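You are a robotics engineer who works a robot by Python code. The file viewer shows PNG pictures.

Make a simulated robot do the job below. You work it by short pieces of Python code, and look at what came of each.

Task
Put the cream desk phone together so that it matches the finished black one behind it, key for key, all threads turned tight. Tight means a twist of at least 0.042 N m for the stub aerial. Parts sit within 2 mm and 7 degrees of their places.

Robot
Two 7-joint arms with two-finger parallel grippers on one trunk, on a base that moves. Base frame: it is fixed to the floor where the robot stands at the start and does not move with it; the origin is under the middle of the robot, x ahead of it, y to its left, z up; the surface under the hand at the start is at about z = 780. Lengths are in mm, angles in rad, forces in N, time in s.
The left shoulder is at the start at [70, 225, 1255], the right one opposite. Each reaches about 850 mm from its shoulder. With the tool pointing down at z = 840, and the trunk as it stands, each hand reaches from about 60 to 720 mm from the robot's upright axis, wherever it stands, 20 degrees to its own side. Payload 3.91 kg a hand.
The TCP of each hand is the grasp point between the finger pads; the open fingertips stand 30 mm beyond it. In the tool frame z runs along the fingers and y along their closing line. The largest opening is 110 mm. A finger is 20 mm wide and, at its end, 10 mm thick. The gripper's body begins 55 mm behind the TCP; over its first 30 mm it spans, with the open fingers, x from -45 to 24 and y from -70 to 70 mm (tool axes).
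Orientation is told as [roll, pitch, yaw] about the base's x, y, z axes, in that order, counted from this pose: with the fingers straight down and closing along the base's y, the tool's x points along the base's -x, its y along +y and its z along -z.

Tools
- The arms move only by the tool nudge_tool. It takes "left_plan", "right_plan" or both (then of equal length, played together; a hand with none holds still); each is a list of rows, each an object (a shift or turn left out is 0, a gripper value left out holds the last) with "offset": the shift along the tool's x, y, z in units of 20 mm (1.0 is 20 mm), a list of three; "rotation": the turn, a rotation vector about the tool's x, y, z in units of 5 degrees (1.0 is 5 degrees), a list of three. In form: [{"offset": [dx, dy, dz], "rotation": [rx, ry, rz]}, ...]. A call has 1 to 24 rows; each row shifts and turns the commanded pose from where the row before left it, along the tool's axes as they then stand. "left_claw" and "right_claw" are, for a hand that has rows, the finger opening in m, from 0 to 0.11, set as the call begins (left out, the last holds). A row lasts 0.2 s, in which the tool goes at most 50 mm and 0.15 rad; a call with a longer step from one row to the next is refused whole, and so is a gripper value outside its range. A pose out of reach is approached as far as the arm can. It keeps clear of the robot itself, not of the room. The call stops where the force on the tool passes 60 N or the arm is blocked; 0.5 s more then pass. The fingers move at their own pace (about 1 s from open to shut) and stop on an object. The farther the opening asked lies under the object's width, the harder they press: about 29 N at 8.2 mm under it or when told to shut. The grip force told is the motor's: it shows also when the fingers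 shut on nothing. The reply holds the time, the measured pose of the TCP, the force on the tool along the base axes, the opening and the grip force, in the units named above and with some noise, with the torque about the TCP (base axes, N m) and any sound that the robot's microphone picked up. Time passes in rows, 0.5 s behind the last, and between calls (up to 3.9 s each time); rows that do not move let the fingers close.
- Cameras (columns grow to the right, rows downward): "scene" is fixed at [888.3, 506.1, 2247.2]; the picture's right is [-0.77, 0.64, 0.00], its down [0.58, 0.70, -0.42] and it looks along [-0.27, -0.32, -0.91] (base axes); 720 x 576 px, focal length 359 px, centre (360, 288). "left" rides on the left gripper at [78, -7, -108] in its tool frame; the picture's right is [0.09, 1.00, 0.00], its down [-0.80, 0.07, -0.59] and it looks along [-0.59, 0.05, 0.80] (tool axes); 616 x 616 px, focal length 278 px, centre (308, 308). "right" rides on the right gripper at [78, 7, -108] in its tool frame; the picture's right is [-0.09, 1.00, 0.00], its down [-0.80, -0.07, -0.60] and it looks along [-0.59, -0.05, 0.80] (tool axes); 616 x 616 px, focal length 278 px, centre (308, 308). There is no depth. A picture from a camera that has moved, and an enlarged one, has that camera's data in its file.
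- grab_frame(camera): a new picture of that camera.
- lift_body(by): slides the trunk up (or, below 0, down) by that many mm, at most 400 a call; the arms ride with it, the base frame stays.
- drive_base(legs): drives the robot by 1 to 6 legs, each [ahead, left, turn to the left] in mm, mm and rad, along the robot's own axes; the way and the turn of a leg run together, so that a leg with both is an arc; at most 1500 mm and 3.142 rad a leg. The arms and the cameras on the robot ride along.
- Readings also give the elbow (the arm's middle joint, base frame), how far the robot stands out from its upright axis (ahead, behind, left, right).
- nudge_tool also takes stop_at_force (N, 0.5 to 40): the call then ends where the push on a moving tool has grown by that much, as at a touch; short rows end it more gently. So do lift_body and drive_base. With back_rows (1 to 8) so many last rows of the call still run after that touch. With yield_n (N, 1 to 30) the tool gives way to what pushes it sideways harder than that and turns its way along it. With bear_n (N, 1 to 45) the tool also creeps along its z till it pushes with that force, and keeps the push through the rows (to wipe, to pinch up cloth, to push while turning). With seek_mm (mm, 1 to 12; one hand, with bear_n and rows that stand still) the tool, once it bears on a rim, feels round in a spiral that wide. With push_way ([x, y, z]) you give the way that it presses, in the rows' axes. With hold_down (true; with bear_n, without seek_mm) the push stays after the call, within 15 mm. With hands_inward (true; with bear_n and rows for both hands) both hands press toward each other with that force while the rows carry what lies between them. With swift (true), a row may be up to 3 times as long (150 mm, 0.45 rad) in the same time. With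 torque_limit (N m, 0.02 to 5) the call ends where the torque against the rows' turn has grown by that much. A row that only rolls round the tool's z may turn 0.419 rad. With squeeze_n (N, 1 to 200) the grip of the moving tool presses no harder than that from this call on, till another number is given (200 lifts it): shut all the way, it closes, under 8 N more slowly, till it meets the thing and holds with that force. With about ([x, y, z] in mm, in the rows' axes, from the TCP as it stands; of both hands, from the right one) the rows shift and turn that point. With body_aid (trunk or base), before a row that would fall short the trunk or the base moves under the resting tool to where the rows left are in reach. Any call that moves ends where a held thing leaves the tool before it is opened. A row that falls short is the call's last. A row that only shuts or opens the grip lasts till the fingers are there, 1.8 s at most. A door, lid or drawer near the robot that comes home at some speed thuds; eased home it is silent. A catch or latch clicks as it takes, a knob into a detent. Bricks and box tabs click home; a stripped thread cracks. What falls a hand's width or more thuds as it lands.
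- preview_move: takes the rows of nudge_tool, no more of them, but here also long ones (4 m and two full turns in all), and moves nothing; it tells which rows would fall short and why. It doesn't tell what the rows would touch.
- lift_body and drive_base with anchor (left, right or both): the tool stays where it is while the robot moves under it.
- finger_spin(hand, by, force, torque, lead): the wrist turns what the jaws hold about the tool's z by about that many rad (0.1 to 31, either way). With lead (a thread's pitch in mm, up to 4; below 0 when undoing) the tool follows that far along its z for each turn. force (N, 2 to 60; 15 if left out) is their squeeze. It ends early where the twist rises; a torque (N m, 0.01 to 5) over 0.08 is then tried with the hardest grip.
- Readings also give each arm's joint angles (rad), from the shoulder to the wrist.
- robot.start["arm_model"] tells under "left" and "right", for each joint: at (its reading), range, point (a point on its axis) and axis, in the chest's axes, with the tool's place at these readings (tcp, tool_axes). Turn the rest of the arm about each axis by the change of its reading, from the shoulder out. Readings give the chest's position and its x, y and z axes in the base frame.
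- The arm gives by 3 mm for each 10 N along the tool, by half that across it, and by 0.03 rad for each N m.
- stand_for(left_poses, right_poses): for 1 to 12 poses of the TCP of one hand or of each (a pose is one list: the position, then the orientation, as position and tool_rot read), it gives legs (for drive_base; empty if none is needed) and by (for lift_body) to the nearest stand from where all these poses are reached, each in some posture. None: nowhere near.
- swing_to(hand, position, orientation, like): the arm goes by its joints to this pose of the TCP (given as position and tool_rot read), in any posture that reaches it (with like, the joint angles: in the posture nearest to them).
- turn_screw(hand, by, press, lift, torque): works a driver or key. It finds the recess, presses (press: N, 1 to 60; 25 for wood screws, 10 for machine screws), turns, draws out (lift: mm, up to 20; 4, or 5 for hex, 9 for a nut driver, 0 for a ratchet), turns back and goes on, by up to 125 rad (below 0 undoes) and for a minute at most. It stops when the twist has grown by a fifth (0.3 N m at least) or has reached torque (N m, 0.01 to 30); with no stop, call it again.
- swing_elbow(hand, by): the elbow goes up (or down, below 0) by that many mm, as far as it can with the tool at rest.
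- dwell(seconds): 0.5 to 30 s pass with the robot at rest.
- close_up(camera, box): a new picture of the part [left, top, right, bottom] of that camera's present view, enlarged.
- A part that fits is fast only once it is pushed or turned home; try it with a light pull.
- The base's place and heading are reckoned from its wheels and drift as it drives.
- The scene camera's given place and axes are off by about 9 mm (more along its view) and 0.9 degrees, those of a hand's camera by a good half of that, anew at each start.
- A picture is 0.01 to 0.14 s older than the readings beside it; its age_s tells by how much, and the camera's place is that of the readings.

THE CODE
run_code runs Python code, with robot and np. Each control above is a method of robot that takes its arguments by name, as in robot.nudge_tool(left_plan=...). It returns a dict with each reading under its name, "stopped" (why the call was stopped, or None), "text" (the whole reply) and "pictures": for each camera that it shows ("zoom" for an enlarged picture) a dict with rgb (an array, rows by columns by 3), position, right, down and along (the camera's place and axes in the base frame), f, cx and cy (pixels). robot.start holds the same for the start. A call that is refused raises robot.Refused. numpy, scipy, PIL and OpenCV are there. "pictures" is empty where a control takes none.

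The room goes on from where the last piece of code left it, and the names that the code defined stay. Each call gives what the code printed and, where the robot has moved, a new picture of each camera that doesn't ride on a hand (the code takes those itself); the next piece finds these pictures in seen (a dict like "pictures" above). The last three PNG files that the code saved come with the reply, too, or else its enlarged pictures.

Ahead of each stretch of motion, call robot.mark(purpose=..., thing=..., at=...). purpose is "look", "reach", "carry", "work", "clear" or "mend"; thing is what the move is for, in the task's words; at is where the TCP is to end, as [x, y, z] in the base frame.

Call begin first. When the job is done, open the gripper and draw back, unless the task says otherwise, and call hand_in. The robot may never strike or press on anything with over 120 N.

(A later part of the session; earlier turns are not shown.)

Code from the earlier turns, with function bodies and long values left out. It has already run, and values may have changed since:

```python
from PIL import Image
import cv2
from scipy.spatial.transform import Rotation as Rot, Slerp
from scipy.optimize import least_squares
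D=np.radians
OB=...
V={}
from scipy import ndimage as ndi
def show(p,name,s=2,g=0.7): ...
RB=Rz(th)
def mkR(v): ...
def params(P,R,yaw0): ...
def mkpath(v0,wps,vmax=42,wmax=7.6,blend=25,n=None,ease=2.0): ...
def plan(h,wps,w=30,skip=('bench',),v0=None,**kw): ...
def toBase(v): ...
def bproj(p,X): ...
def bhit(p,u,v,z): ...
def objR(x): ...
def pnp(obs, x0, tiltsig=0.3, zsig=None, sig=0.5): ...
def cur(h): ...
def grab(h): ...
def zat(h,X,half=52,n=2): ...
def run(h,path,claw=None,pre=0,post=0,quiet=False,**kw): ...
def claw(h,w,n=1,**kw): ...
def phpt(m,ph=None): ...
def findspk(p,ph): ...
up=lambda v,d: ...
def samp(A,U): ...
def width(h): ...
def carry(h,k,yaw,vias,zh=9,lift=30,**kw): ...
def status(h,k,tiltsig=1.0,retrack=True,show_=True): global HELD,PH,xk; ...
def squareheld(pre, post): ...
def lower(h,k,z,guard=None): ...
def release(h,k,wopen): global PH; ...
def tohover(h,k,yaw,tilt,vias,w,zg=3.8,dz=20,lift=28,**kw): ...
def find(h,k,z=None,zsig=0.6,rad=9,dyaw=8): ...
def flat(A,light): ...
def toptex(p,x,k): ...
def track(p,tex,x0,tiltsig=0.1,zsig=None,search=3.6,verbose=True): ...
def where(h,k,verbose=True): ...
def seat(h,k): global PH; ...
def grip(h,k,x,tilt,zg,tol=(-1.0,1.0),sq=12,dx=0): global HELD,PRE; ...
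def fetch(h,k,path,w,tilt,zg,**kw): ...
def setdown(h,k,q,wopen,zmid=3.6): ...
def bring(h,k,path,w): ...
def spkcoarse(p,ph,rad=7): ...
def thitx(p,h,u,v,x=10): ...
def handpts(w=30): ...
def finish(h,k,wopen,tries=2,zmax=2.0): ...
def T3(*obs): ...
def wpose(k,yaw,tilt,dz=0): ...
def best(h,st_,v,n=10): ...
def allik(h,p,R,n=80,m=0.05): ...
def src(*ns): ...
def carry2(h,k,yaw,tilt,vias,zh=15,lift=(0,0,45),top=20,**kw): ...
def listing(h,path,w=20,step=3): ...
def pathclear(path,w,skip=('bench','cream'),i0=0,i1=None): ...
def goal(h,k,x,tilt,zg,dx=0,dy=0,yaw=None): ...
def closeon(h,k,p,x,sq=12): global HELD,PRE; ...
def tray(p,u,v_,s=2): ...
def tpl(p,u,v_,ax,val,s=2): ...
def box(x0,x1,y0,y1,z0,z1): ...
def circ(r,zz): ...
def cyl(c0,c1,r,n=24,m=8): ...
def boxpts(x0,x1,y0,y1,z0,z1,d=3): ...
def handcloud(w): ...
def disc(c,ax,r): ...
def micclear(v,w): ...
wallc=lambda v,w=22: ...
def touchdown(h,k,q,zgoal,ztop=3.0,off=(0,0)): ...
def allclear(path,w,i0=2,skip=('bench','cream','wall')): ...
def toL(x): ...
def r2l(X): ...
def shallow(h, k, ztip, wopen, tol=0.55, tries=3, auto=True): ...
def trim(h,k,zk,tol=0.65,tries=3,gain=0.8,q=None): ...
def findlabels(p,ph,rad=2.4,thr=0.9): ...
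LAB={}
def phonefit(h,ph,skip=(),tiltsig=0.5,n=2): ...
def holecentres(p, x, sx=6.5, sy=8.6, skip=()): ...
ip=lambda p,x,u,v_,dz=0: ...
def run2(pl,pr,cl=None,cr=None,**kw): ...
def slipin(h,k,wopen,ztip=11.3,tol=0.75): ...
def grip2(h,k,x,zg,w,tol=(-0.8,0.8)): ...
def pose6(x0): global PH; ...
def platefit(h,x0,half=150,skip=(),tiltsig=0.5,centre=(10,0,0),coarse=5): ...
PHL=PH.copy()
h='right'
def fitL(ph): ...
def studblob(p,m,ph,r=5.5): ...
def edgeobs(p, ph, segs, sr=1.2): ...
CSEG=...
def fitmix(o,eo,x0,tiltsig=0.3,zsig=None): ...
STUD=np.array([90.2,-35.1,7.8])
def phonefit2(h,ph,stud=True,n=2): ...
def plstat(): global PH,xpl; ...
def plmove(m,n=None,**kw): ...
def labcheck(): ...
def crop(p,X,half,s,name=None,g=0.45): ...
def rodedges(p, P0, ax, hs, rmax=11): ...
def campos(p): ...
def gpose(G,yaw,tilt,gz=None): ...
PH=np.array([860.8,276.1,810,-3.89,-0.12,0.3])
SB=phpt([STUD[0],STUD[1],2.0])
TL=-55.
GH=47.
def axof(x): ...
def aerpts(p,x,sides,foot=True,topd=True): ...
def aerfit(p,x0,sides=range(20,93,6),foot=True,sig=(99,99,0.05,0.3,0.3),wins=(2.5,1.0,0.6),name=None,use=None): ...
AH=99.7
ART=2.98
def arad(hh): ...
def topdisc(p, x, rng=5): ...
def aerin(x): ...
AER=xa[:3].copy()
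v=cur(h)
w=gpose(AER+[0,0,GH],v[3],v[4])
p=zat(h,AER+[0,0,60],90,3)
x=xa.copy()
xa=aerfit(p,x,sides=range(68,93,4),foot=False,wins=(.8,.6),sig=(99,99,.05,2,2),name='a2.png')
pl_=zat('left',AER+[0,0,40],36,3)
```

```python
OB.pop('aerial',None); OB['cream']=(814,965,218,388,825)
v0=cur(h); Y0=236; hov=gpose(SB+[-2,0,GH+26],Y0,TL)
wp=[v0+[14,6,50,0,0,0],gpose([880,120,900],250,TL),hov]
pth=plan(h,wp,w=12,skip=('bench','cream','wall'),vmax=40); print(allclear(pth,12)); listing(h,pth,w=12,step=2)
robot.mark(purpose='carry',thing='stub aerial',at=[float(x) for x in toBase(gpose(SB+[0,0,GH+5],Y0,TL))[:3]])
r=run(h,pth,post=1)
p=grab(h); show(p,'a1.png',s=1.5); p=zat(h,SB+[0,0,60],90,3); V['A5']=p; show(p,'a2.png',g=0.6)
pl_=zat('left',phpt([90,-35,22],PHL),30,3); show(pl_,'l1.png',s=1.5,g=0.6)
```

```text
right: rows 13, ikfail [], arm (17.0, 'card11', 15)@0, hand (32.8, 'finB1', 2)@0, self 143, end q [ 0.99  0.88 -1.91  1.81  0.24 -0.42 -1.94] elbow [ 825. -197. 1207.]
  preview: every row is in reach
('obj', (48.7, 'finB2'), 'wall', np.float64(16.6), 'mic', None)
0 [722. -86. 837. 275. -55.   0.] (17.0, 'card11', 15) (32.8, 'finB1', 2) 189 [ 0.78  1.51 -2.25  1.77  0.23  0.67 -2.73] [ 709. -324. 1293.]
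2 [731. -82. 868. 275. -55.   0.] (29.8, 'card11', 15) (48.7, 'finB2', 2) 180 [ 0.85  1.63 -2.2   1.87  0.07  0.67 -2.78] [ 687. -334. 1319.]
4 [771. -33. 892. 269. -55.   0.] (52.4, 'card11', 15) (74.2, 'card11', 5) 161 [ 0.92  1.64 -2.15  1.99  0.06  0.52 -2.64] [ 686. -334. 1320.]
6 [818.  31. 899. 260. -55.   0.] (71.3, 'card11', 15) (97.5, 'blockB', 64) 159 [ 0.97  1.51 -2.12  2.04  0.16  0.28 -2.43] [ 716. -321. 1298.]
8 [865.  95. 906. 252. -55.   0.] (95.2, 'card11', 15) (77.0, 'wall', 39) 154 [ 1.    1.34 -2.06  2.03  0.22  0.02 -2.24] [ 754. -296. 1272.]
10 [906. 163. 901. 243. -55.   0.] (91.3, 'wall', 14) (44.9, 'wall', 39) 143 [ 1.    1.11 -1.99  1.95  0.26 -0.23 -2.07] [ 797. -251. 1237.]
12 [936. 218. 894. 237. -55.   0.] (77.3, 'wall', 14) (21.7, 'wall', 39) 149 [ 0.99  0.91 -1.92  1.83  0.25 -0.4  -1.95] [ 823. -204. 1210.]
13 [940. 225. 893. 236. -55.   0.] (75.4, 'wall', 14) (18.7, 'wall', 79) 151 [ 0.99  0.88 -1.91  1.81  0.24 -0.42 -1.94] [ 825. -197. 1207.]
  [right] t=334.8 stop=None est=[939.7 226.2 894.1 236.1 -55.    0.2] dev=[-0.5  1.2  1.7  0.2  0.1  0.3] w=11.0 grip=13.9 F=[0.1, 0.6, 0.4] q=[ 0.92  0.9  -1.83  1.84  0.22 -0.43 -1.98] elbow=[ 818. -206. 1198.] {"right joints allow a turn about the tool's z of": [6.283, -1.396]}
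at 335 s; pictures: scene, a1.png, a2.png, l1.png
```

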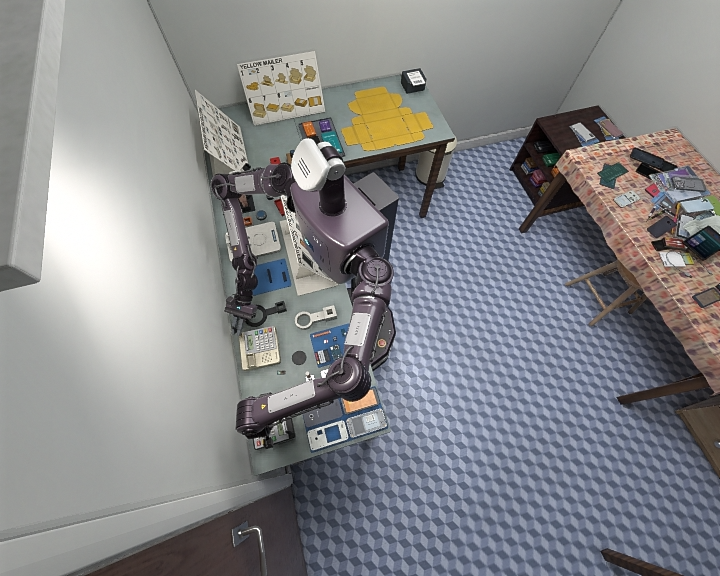

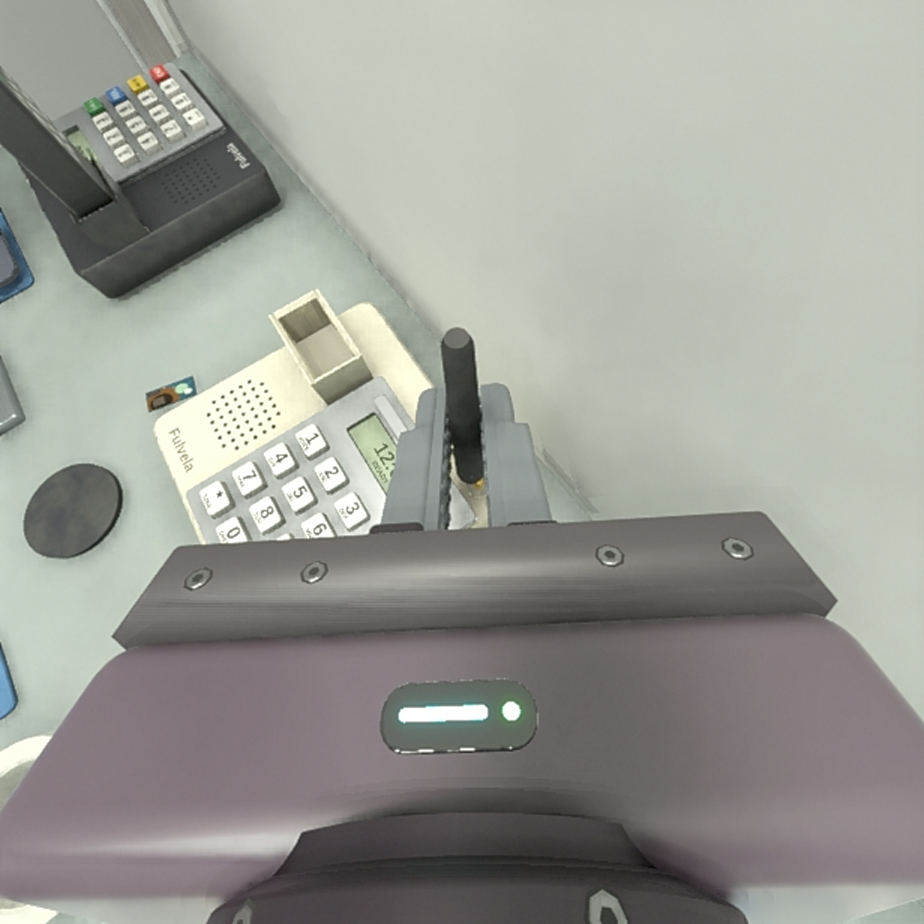

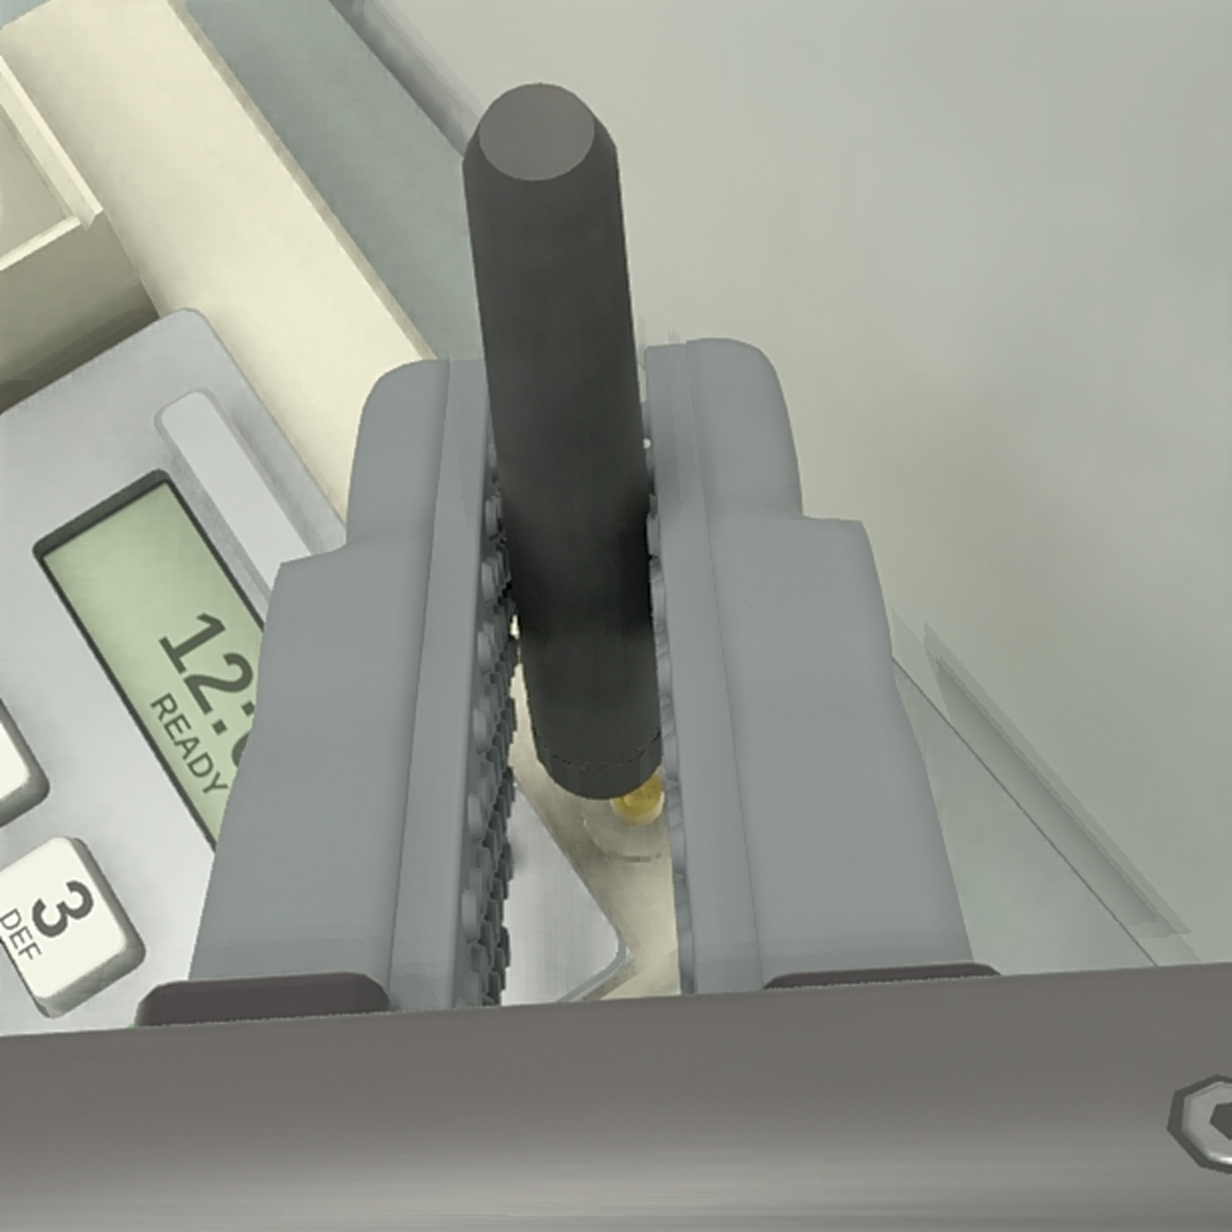

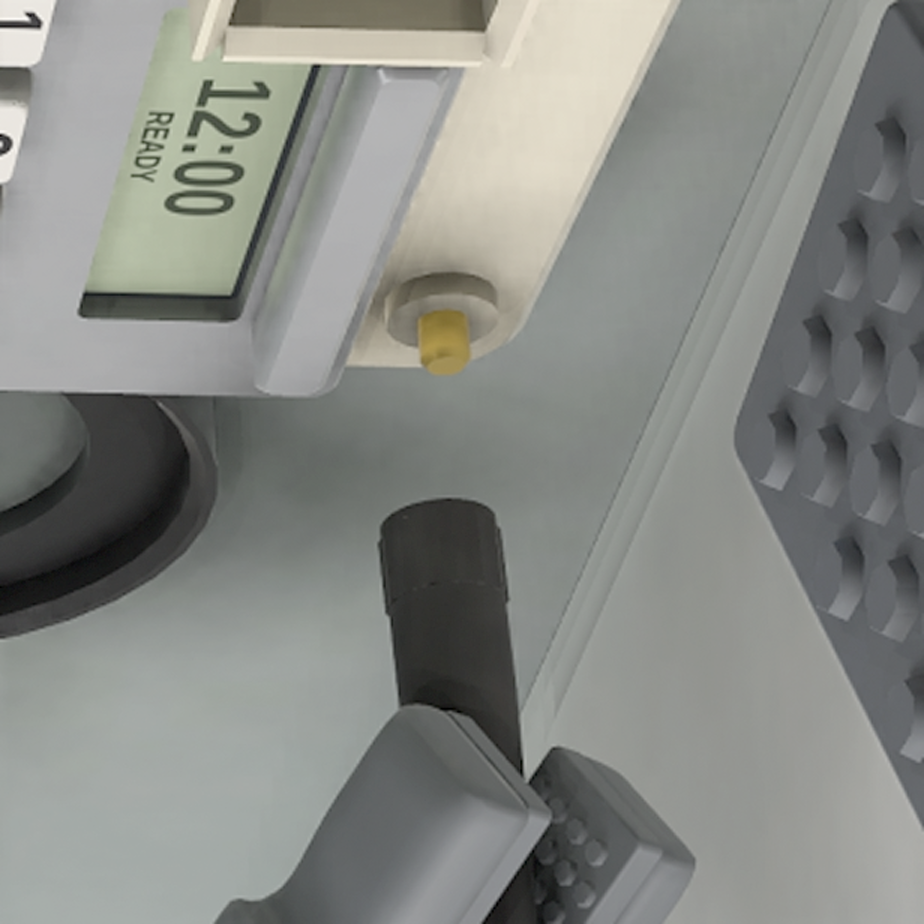

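```python
def toph(p,ph):
    q=dict(p); M=RB@objR(ph).T@RB.T
    q['position']=RB@(objR(ph).T@(campos(p)-ph[:3]))
    for k in('right','down','along'): q[k]=M@np.array(p[k],float)
    return q
def fitR(ph):
    x=np.array(ph,float); pc=zat(h,phpt([25,45,10],x),110,3); LAB.clear()
    o=findlabels(pc,x,rad=5.4,thr=0.75)
    if len(o)>=4: x,e=pnp(o,x,tiltsig=0.1,zsig=2)
    for it in range(3):
        LAB.clear(); ol=[(p_,m+[0.45,0.15,0],uv) for p_,m,uv in findlabels(pc,x,rad=1.2,thr=0.8)] if it<2 else ol
        o2=findspk(pc,x); eo=edgeobs(pc,x,CSEG,sr=1.5 if it==0 else 1.0); x,e=fitmix(ol+o2,eo,x,tiltsig=0.7)
    print('  phone R',x.round(2),round(e,2),len(ol),len(o2),len(eo)); return x,pc
def fitL2(ph):
    x=np.array(ph,float); pc=zat('left',phpt([30,20,8],x),52,3)
    for it,(rad,thr) in enumerate(((5.4,0.75),(1.2,0.8))):
        LAB.clear(); ol=[(p_,m+[0.45,0.15,0],uv) for p_,m,uv in findlabels(pc,x,rad=rad,thr=thr)]
        if len(ol)>=4 and it==0: x,e=pnp(ol,x,tiltsig=0.1,zsig=1)
    for it in range(2):
        eo=edgeobs(pc,x,CSEG,sr=1.5 if it==0 else 1.0); x,e=fitmix(ol,eo,x,tiltsig=0.7)
    print('  phone L',x.round(2),round(e,2),len(ol),len(eo)); return x,pc
PH,pc=fitR(PH); PHL=np.r_[PHL,[0]*(6-len(PHL))]; PHL,pl=fitL2(PHL)
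def ov(p,P,name,s=2,g=0.6):
    im=cv2.resize((255*(p['rgb']/255.)**g).astype(np.uint8),None,fx=s,fy=s,interpolation=cv2.INTER_CUBIC)
    for q_ in bproj(p,P): cv2.circle(im,tuple((s*q_).round().astype(int).tolist()),2,(255,0,0),-1)
    Image.fromarray(im).save(name)
def circ(c,r,n=24): t=np.linspace(0,2*np.pi,n,endpoint=False); return np.array(c,float)+r*np.c_[np.cos(t),np.sin(t),0*t]
SM=np.vstack([circ([STUD[0],STUD[1],7.8],3,12),circ([STUD[0],STUD[1],2],6.5)])
pL=zat('left',phpt([90,-35,22],PHL),30,4); pR=zat(h,phpt([90,-35,12],PH),52,3)
ov(toph(pL,PHL),SM,'l1.png'); ov(toph(pR,PH),SM,'a2.png')
```

```text
phone R [860.01 275.23 810.16  -3.87  -0.1    0.38] 0.14 9 45 9
  phone L [861.42 278.14 810.11  -3.7   -0.08   0.17] 0.21 16 6
at 335 s; pictures: l1.png, a2.png
```

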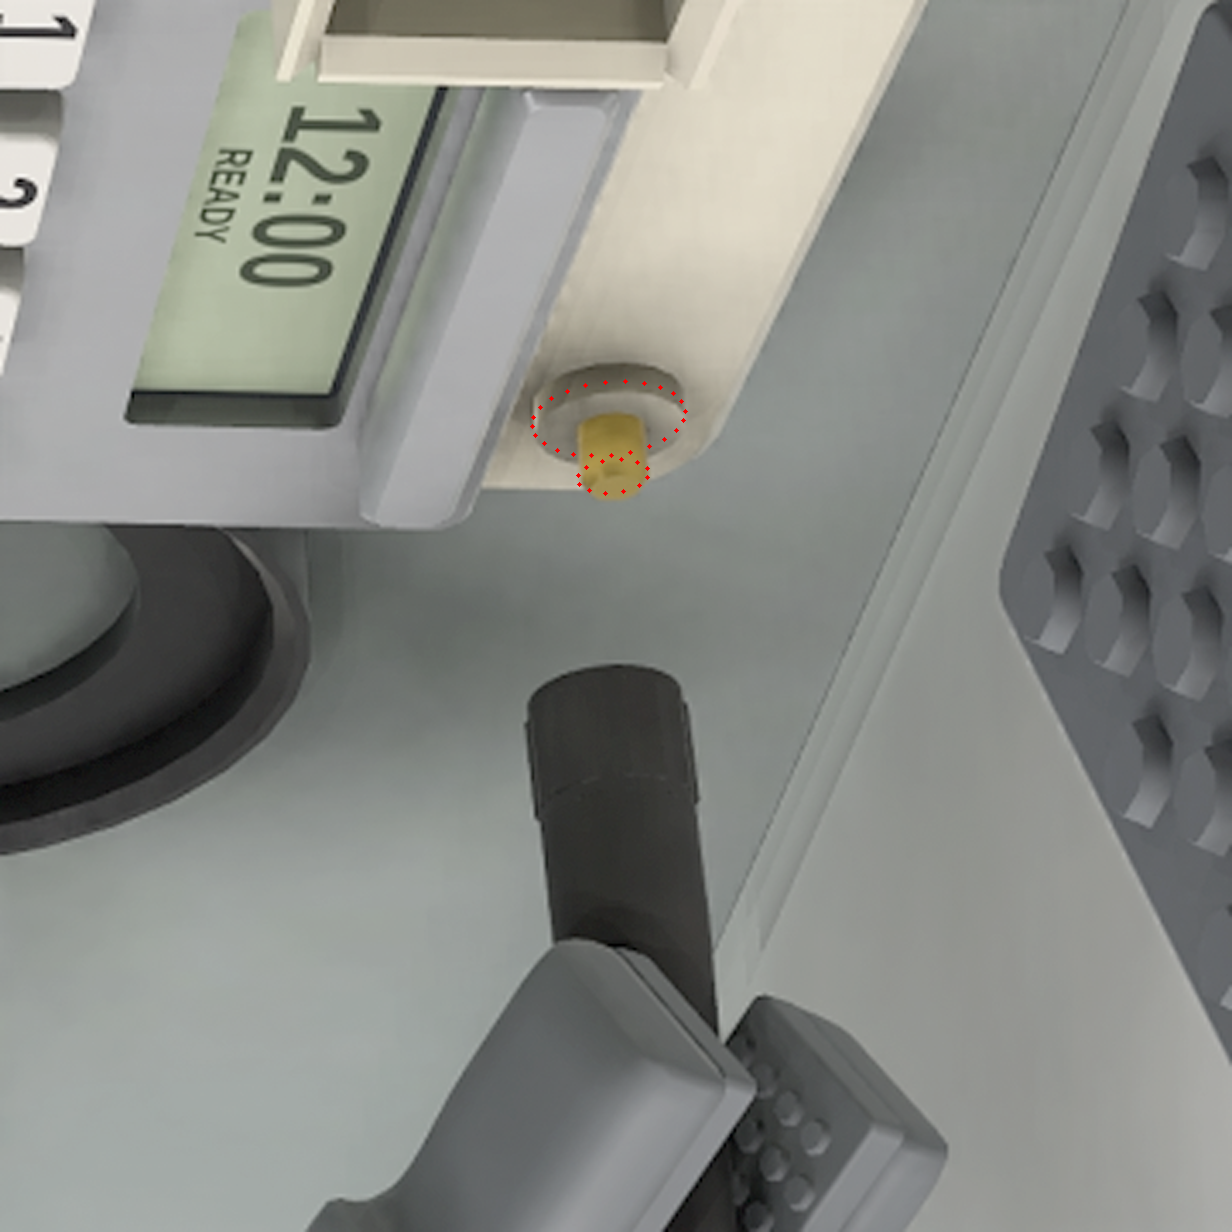

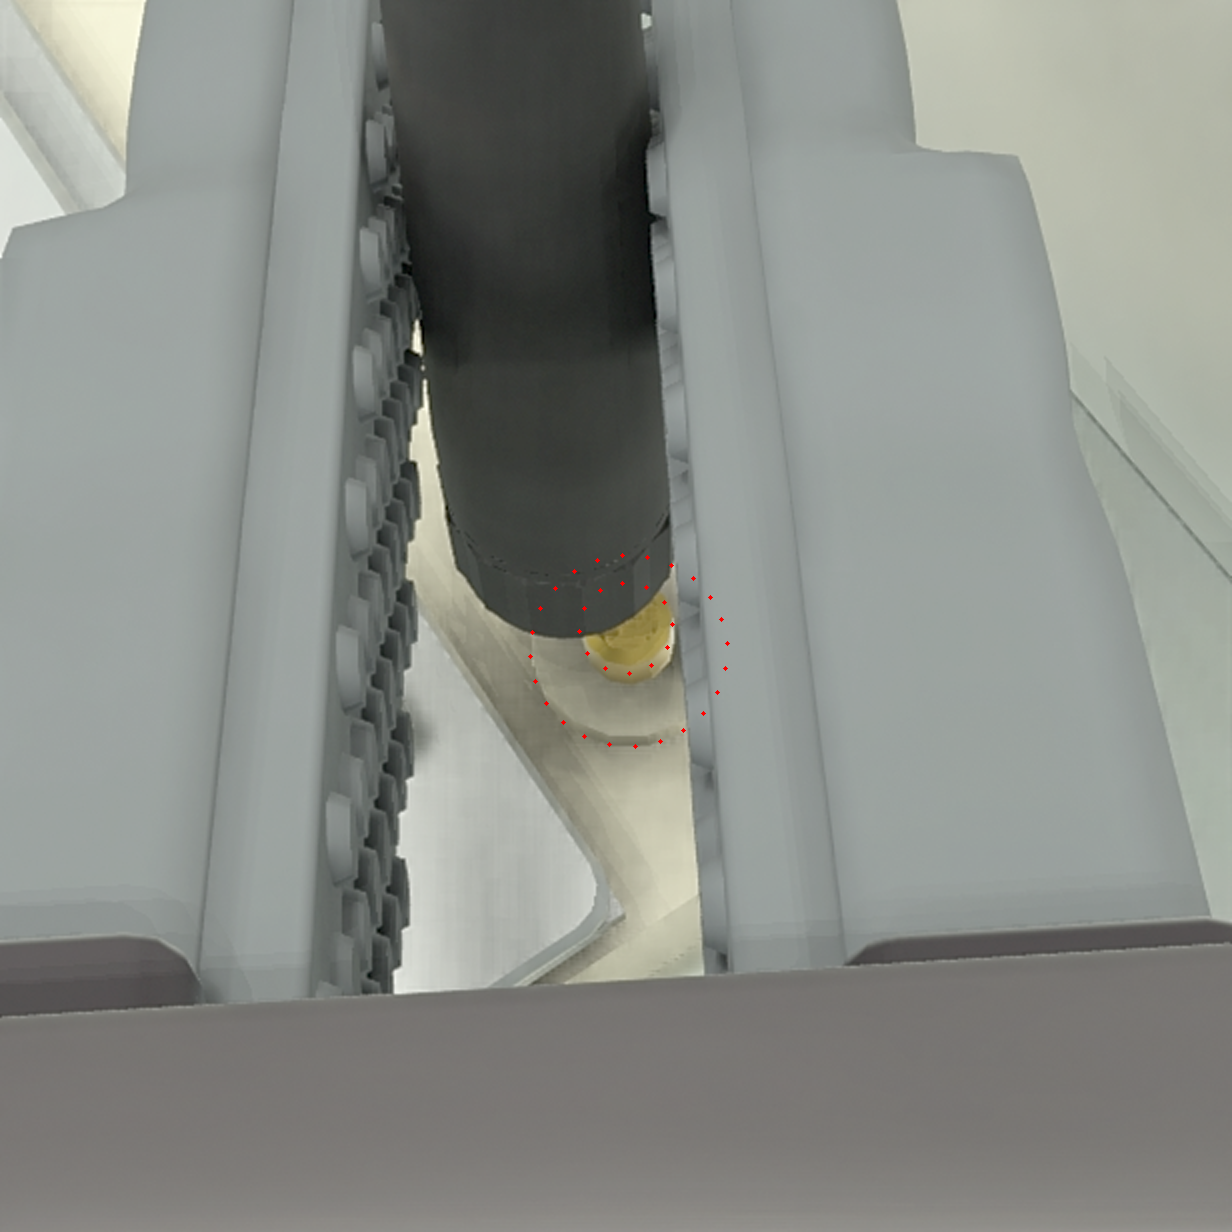

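```python
def aerfit2(views,x0,wins=(1.5,0.8,0.5),sig=(99,99,99,9,9),names=()):
    # views: (picture in phone frame, sides, foot arc limits or None, top disc?)
    x=np.array(x0,float); x0=x.copy(); Gs=[ndi.gaussian_filter(v[0]['rgb'].astype(float).sum(2)**0.6,1.0) for v in views]
    def pts(v,y):
        P,N,K=aerpts(v[0],y,v[1],v[2] is not None,v[3]); return P,N,K
    for win in wins:
        ob=[]
        for v,G in zip(views,Gs):
            p=v[0]; P,N,K=pts(v,x); U=[];W=[]; t=np.arange(-win,win+.001,0.04)
            for Pi,Ni,k in zip(P,N,K):
                tt=t if k!='t' else t[np.abs(t)<=min(win,0.7)]
                g=np.gradient(samp(G,bproj(p,Pi+tt[:,None]*Ni))); s=np.abs(g) if k=='t' else g; i=s.argmax(); U.append(bproj(p,Pi+tt[i]*Ni)); W.append(0<i<len(tt)-1)
            U=np.array(U); W=np.array(W)
            if v[2] is not None: ang=np.arange(-55,56,10); W[K=='f']&=(ang>=v[2][0])&(ang<=v[2][1])
            nn=bproj(p,P+0.1*N)-bproj(p,P); sc=np.linalg.norm(nn,axis=1); nn/=sc[:,None]; ob.append((U,W,nn,p['f']/np.linalg.norm(campos(p)-P,axis=1),K))
        def rs(y): return [(((bproj(v[0],pts(v,y)[0])-U)*nn).sum(1)/sc) for v,(U,W,nn,sc,K) in zip(views,ob)]
        s=least_squares(lambda y:np.r_[np.concatenate([a[o[1]] for a,o in zip(rs(y),ob)])/0.08,(y-x0)/np.array(sig)],x,loss='soft_l1'); x=s.x
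    print('  aerial in phone',x.round(2),[{k:(int((o[1]&(o[4]==k)).sum()),round(float(np.median(a[o[1]&(o[4]==k)])),2),round(float(a[o[1]&(o[4]==k)].std()),2)) for k in 'tsf' if (o[1]&(o[4]==k)).any()} for a,o in zip(rs(x),ob)])
    for v,nm in zip(views,names): ov(v[0],pts(v,x)[0],nm)
    return x
def arad(hh): return np.interp(hh,[0,12,AH-3],[6.5,6.5,4.15])
def heldx(held):
    v=cur(h); R=mkR(v); Rp=objR(PH); P=Rp.T@(v[:3]+R@held[0]-PH[:3]); a=Rp.T@R@held[1]; return np.r_[P,np.degrees(np.arctan(a[:2]/a[2]))]
def xheld(x):
    v=cur(h); R=mkR(v); Rp=objR(PH); return R.T@(phpt(x[:3])-v[:3]),R.T@Rp@axof(x)
an=D(56.54); ax_t=np.array([np.sin(an),np.sin(D(-0.57)),-np.cos(an)]); AHELD=(np.array([0,-0.19,14.36])-46.8*ax_t,ax_t)
x=heldx(AHELD); print(x.round(2))
pR=zat(h,phpt(x[:3]+[0,0,50]),70,3); qR=toph(pR,PH); qL=toph(pL,PHL)
xr=aerfit2([(qR,range(70,93,4),(-45,45),True)],x,sig=(99,99,0.05,9,9))
xj=aerfit2([(qR,range(70,93,4),(-45,45),True),(qL,[3,6,9,15,18,21,24,27],(-55,55),False)],xr,names=('a2.png','l1.png'))
```

```text
[ 88.4  -34.48  28.95   0.33   2.09]
  aerial in phone [ 88.06 -33.35  28.94   0.88   1.13] [{'t': (14, 0.08, 0.21), 's': (9, 0.05, 0.19), 'f': (10, 0.01, 0.04)}]
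  aerial in phone [ 87.34 -33.33  29.25   1.99   0.97] [{'t': (24, -0.0, 0.13), 's': (12, 0.01, 0.1), 'f': (8, 0.17, 0.23)}, {'s': (16, -0.08, 0.17), 'f': (4, -0.23, 0.15)}]
at 335 s; pictures: a2.png, l1.png
```

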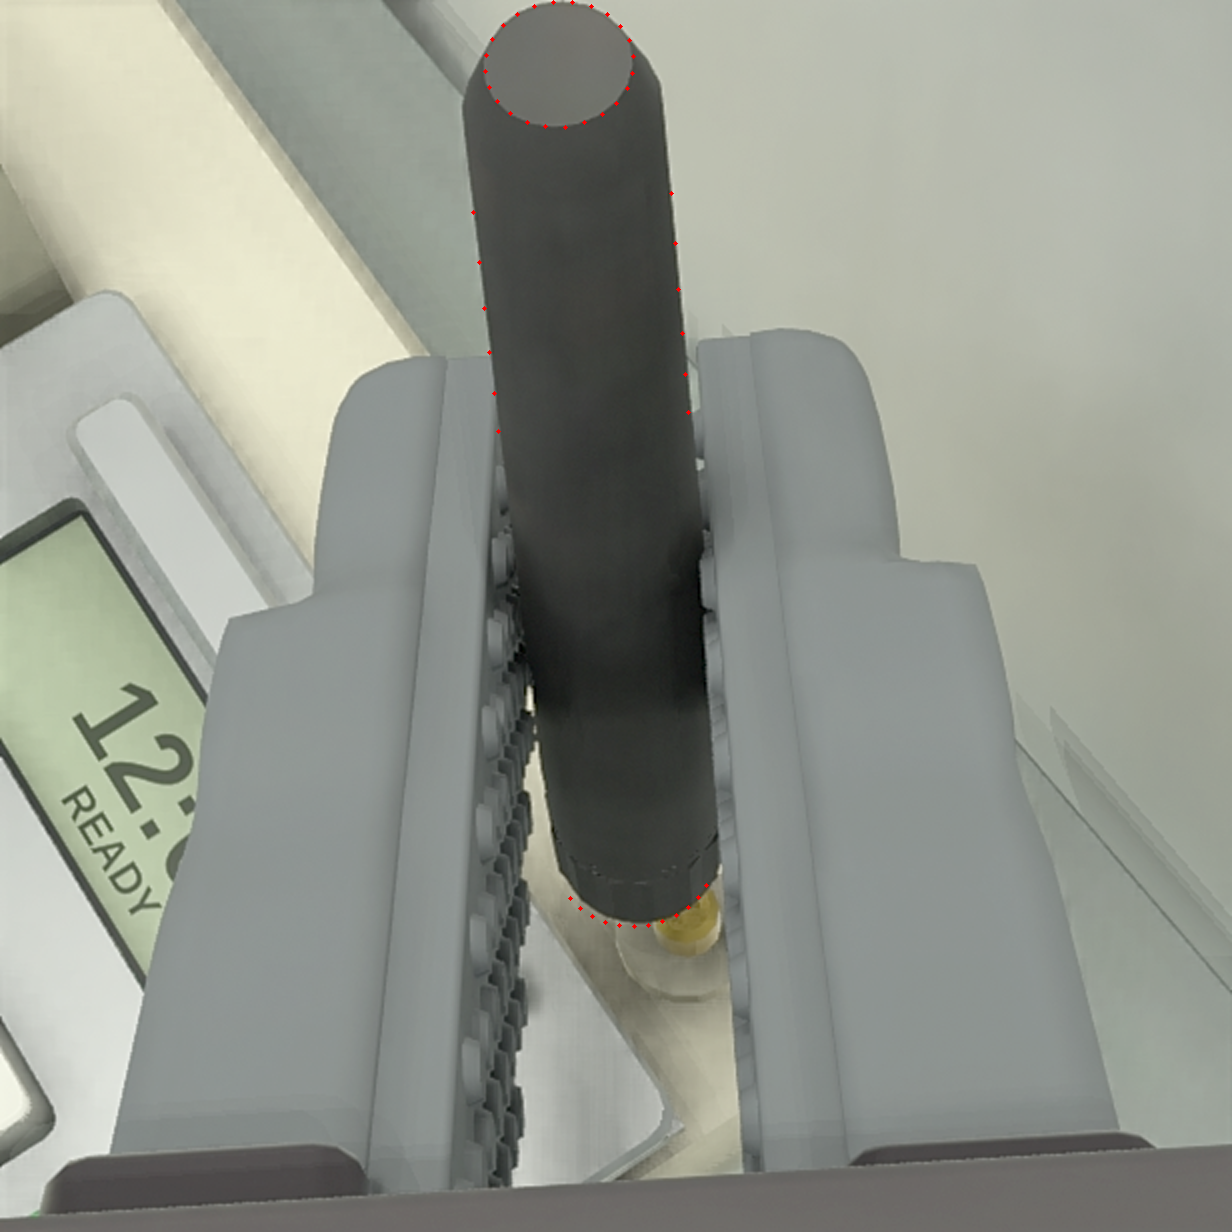

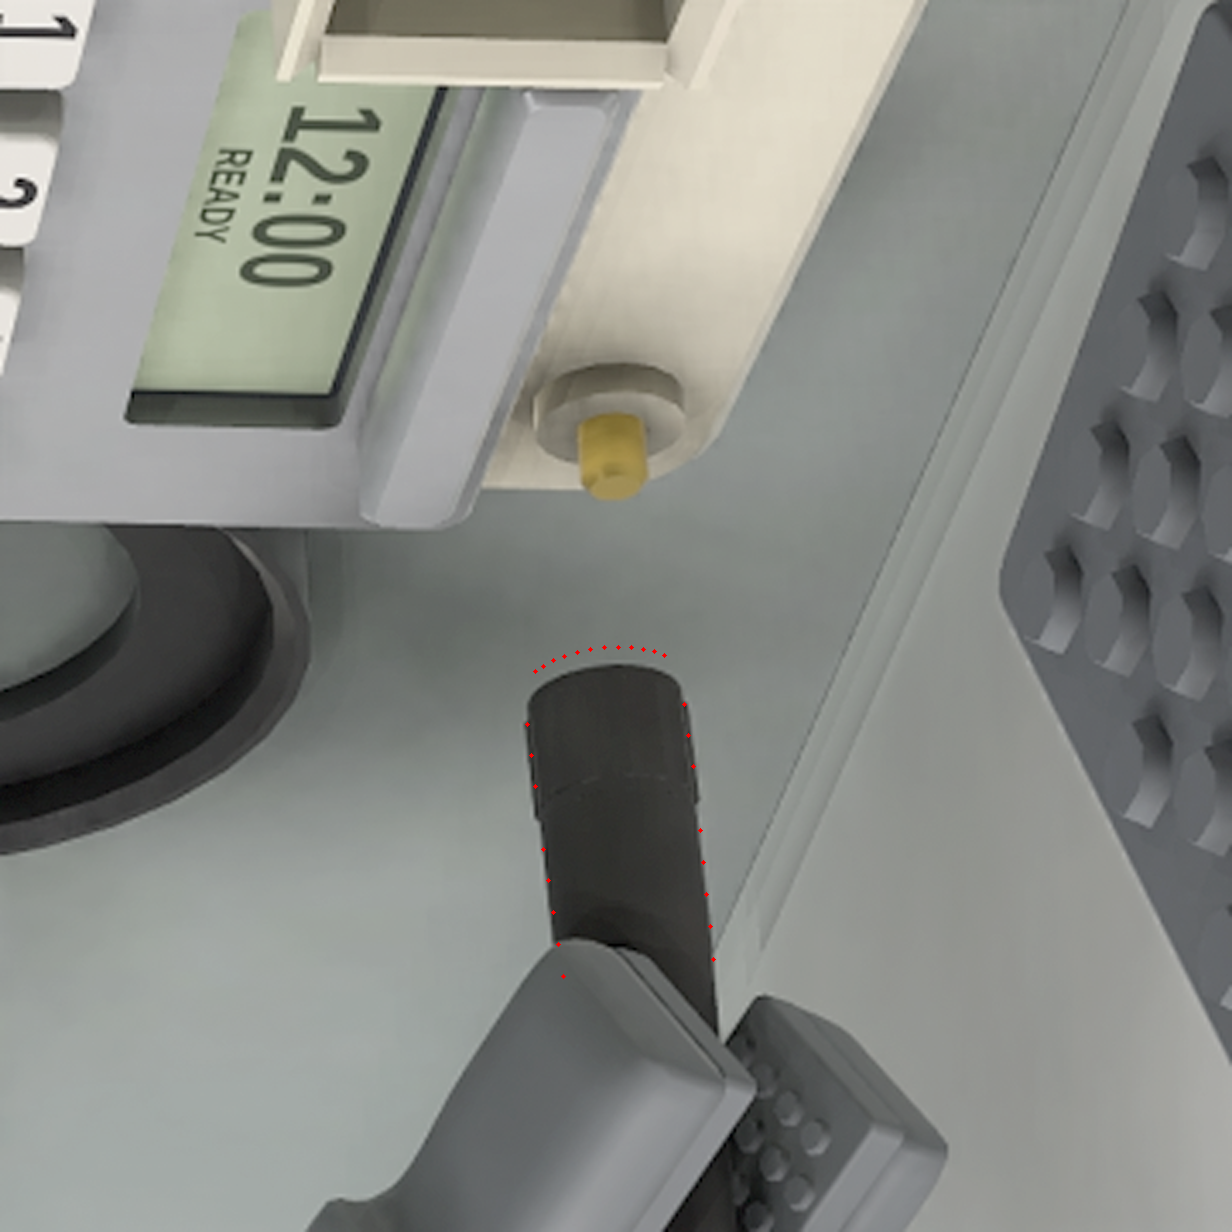

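```python
x=xj.copy(); x[2]=31; x[:2]=[87.5,-33.5]
xj=aerfit2([(qR,range(70,93,4),(-45,45),True),(qL,[3,6,9,15,18,21,24],(-55,55),False)],x,wins=(1.2,0.7,0.5),names=('a2.png','l1.png'))
AHELD=xheld(xj); P,ax=AHELD; s=-P[0]/ax[0]; print('cross',(P+s*ax).round(2),s,'lean y',np.degrees(np.arcsin(ax[1])),'angle',np.degrees(np.arctan2(ax[0],-ax[2])))
# boss / stud from the left view
def circfit(p,c,r,angs,win=1.5,pol=0):
    G=ndi.gaussian_filter(p['rgb'].astype(float).sum(2)**0.6,1.0); o=campos(p); e1=(o-c)*[1,1,0]; e1/=np.linalg.norm(e1); e2=np.cross([0,0,1],e1); t=np.arange(-win,win,0.04); out=[]
    for a in angs:
        n=np.cos(D(a))*e1+np.sin(D(a))*e2; g=np.gradient(samp(G,bproj(p,np.array(c)+(r+t)[:,None]*n))); g=np.abs(g) if pol==0 else pol*g; out.append(round(t[g.argmax()],2))
    return out
for zc in(2,3,3.5):
    print(zc,'L',circfit(qL,np.array([90.2,-35.1,zc]),6.5,[-50,-25,0,25,50],pol=-1),'R',circfit(qR,np.array([90.2,-35.1,zc]),6.5,[-80,-60,-40,-20,0,20],pol=-1,win=1))
```

```text
aerial in phone [ 87.57 -33.71  30.71   1.59   0.67] [{'t': (24, 0.07, 0.12), 's': (12, 0.04, 0.03), 'f': (10, 0.04, 0.11)}, {'s': (14, -0.15, 0.14), 'f': (11, 0.0, 0.06)}]
cross [ 0.    0.15 14.03] 45.216902509393286 lean y 1.2266002354203895 angle 55.94877048271136
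2 L [np.float64(-1.3), np.float64(-1.42), np.float64(-1.5), np.float64(0.26), np.float64(1.34)] R [np.float64(-0.12), np.float64(-0.12), np.float64(-0.6), np.float64(-0.68), np.float64(-0.64), np.float64(-0.6)]
3 L [np.float64(-0.1), np.float64(0.02), np.float64(0.02), np.float64(-0.3), np.float64(1.42)] R [np.float64(-0.08), np.float64(0.04), np.float64(0.08), np.float64(-0.48), np.float64(-0.4), np.float64(-0.36)]
3.5 L [np.float64(0.54), np.float64(0.94), np.float64(0.9), np.float64(0.9), np.float64(1.46)] R [np.float64(-0.08), np.float64(0.08), np.float64(0.12), np.float64(-0.36), np.float64(-0.28), np.float64(-0.2)]
at 335 s; pictures: a2.png, l1.png
```

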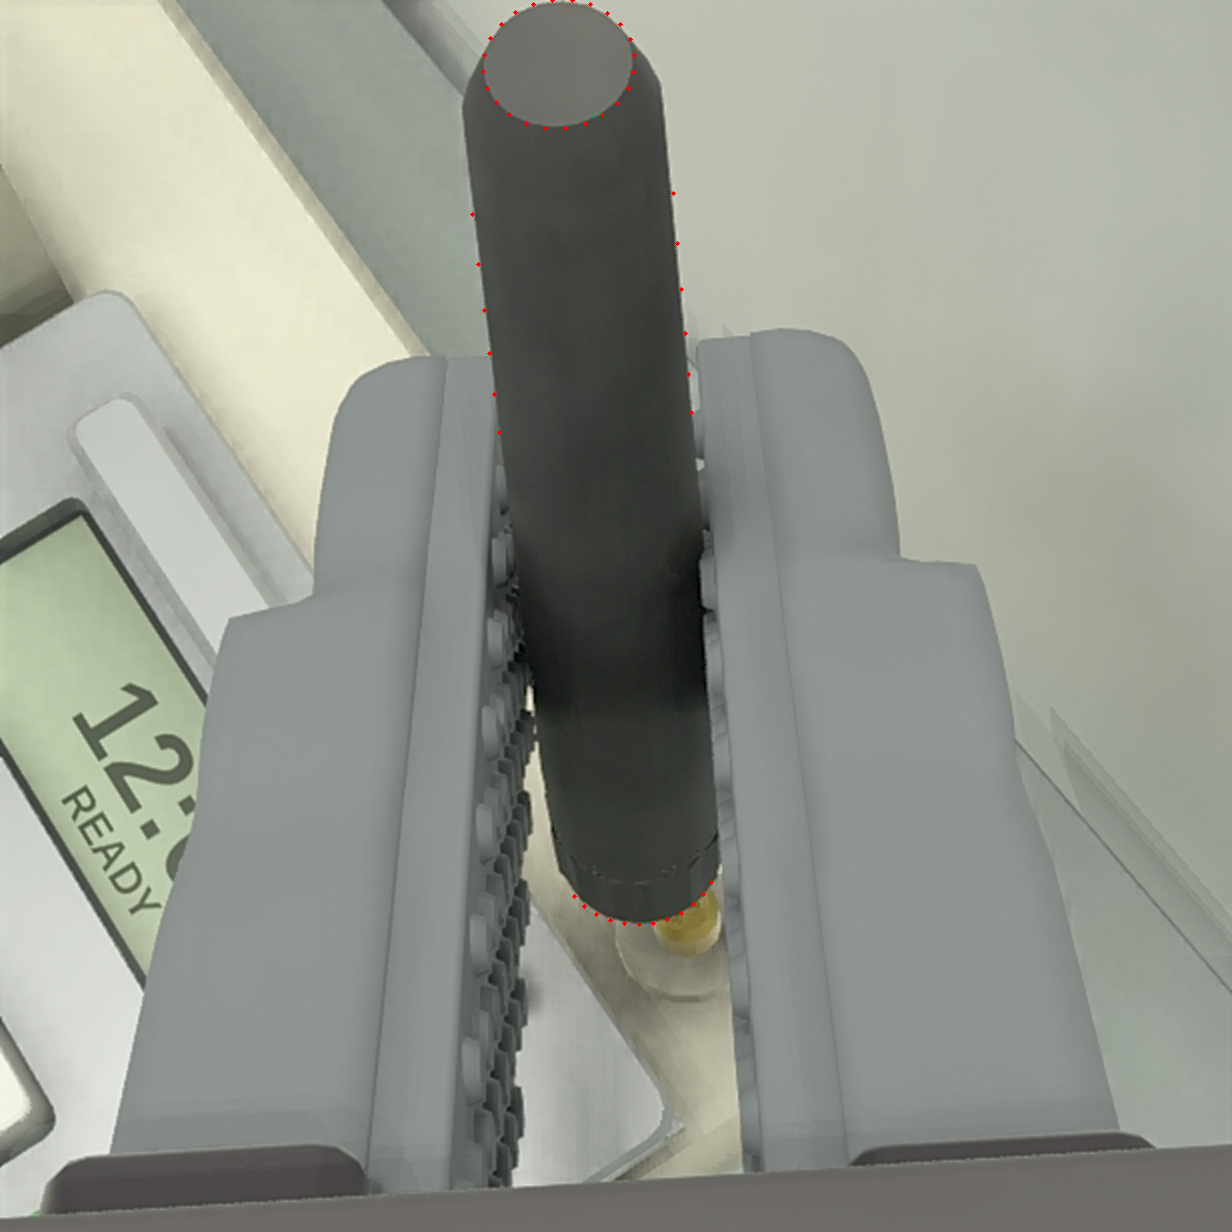

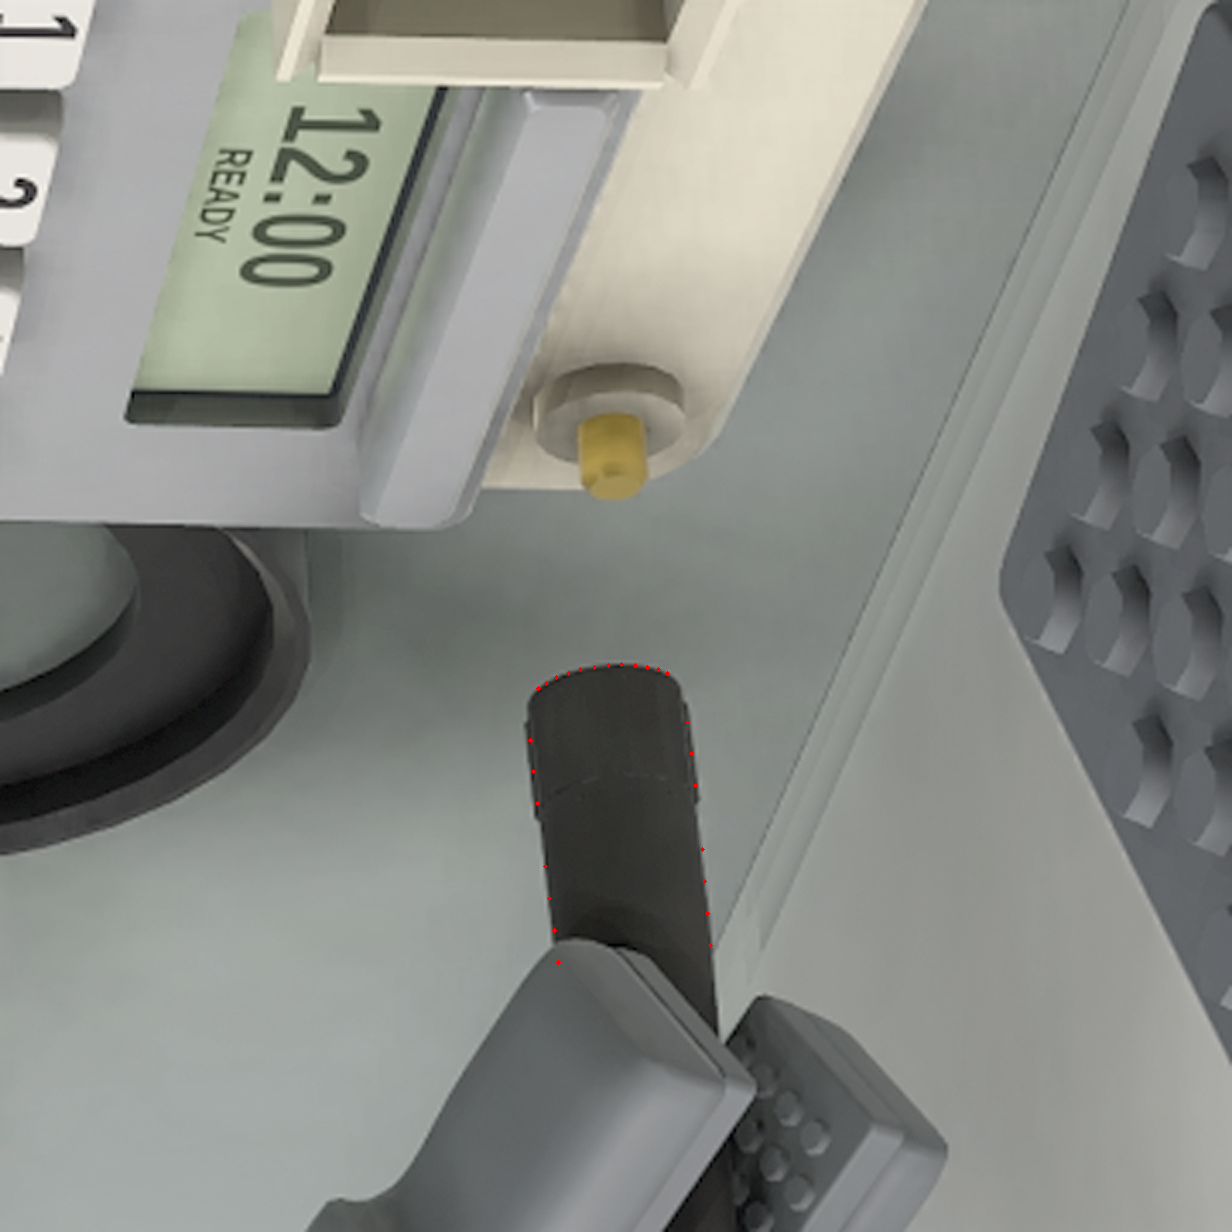

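```python
SC=np.array([90.3,-35.0])
def aertarget(foot,fix=1.0):
    v=cur(h); R=mkR(v); a=R@AHELD[1]; zt=objR(PH)[:,2]; rv=np.cross(a,zt)*fix
    R2=Rot.from_rotvec(rv).as_matrix()@R; return params(phpt(foot)-R2@AHELD[0],R2,v[3])
def aerstat(names=('a2.png','l1.png'),lsides=[3,6,9,15,18,21,24],rarc=(-45,45)):
    global PH,PHL,AHELD,xj,qR,qL
    PH,pc=fitR(PH); PHL,pl=fitL2(PHL); x=heldx(AHELD); print('  predicted',x.round(2))
    pR=zat(h,phpt(x[:3]+[0,0,56]),76,3); pL=zat('left',phpt([90,-35,22],PHL),30,4); qR=toph(pR,PH); qL=toph(pL,PHL)
    d=topdisc(qR,x,rng=2.5); x[3:]+=np.degrees(d[:2]/55); x[:2]-=d[:2]*45/55
    xj=aerfit2([(qR,range(70,93,4),rarc,True),(qL,lsides,(-55,55),False)],x,wins=(1.3,0.7,0.5),names=names)
    AHELD=xheld(xj); P,ax=AHELD; s=-P[0]/ax[0]; print('  in tool',(P+s*ax).round(2),round(s,1),'lean y',np.degrees(np.arcsin(ax[1])).round(2),'angle',np.degrees(np.arctan2(ax[0],-ax[2])).round(2))
v=cur(h); w=aertarget([*SC,12.0],fix=0.7); print((w-v).round(2),wallc(w,12))
r=run(h,mkpath(v,[up(w,9),w],vmax=8,blend=3),post=2); aerstat()
```

```text
[  1.62  -1.71 -18.9    1.06  -0.96   1.3 ] 15.2
  [right] t=336.4 stop=None est=[941.1 224.5 875.1 237.2 -55.9   1.4] dev=[-1.1  0.1 -0.3 -0.  -0.2 -0.2] w=11.0 grip=13.3 F=[-0.31, 0.09, -0.52] q=[ 0.88  0.87 -1.85  1.77  0.3  -0.39 -2.02] elbow=[ 815. -199. 1189.] {"right joints allow a turn about the tool's z of": [6.283, -1.396]}
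  phone R [860.79 275.93 811.71  -3.89  -0.1    0.21] 0.15 10 45 9
  phone L [861.42 277.18 809.45  -3.7   -0.32   0.41] 0.4 16 9
  predicted [ 89.42 -35.72  10.31   0.47  -0.01]
  aerial in phone [ 89.87 -35.84   9.94   0.23   0.23] [{'t': (24, 0.06, 0.14), 's': (12, 0.03, 0.05), 'f': (9, 0.0, 0.19)}, {'s': (14, -0.22, 0.16), 'f': (11, 0.01, 0.07)}]
  in tool [ 0.    0.34 14.25] 45.5 lean y 0.9 angle 56.04
at 336 s; pictures: scene, a2.png, l1.png
```

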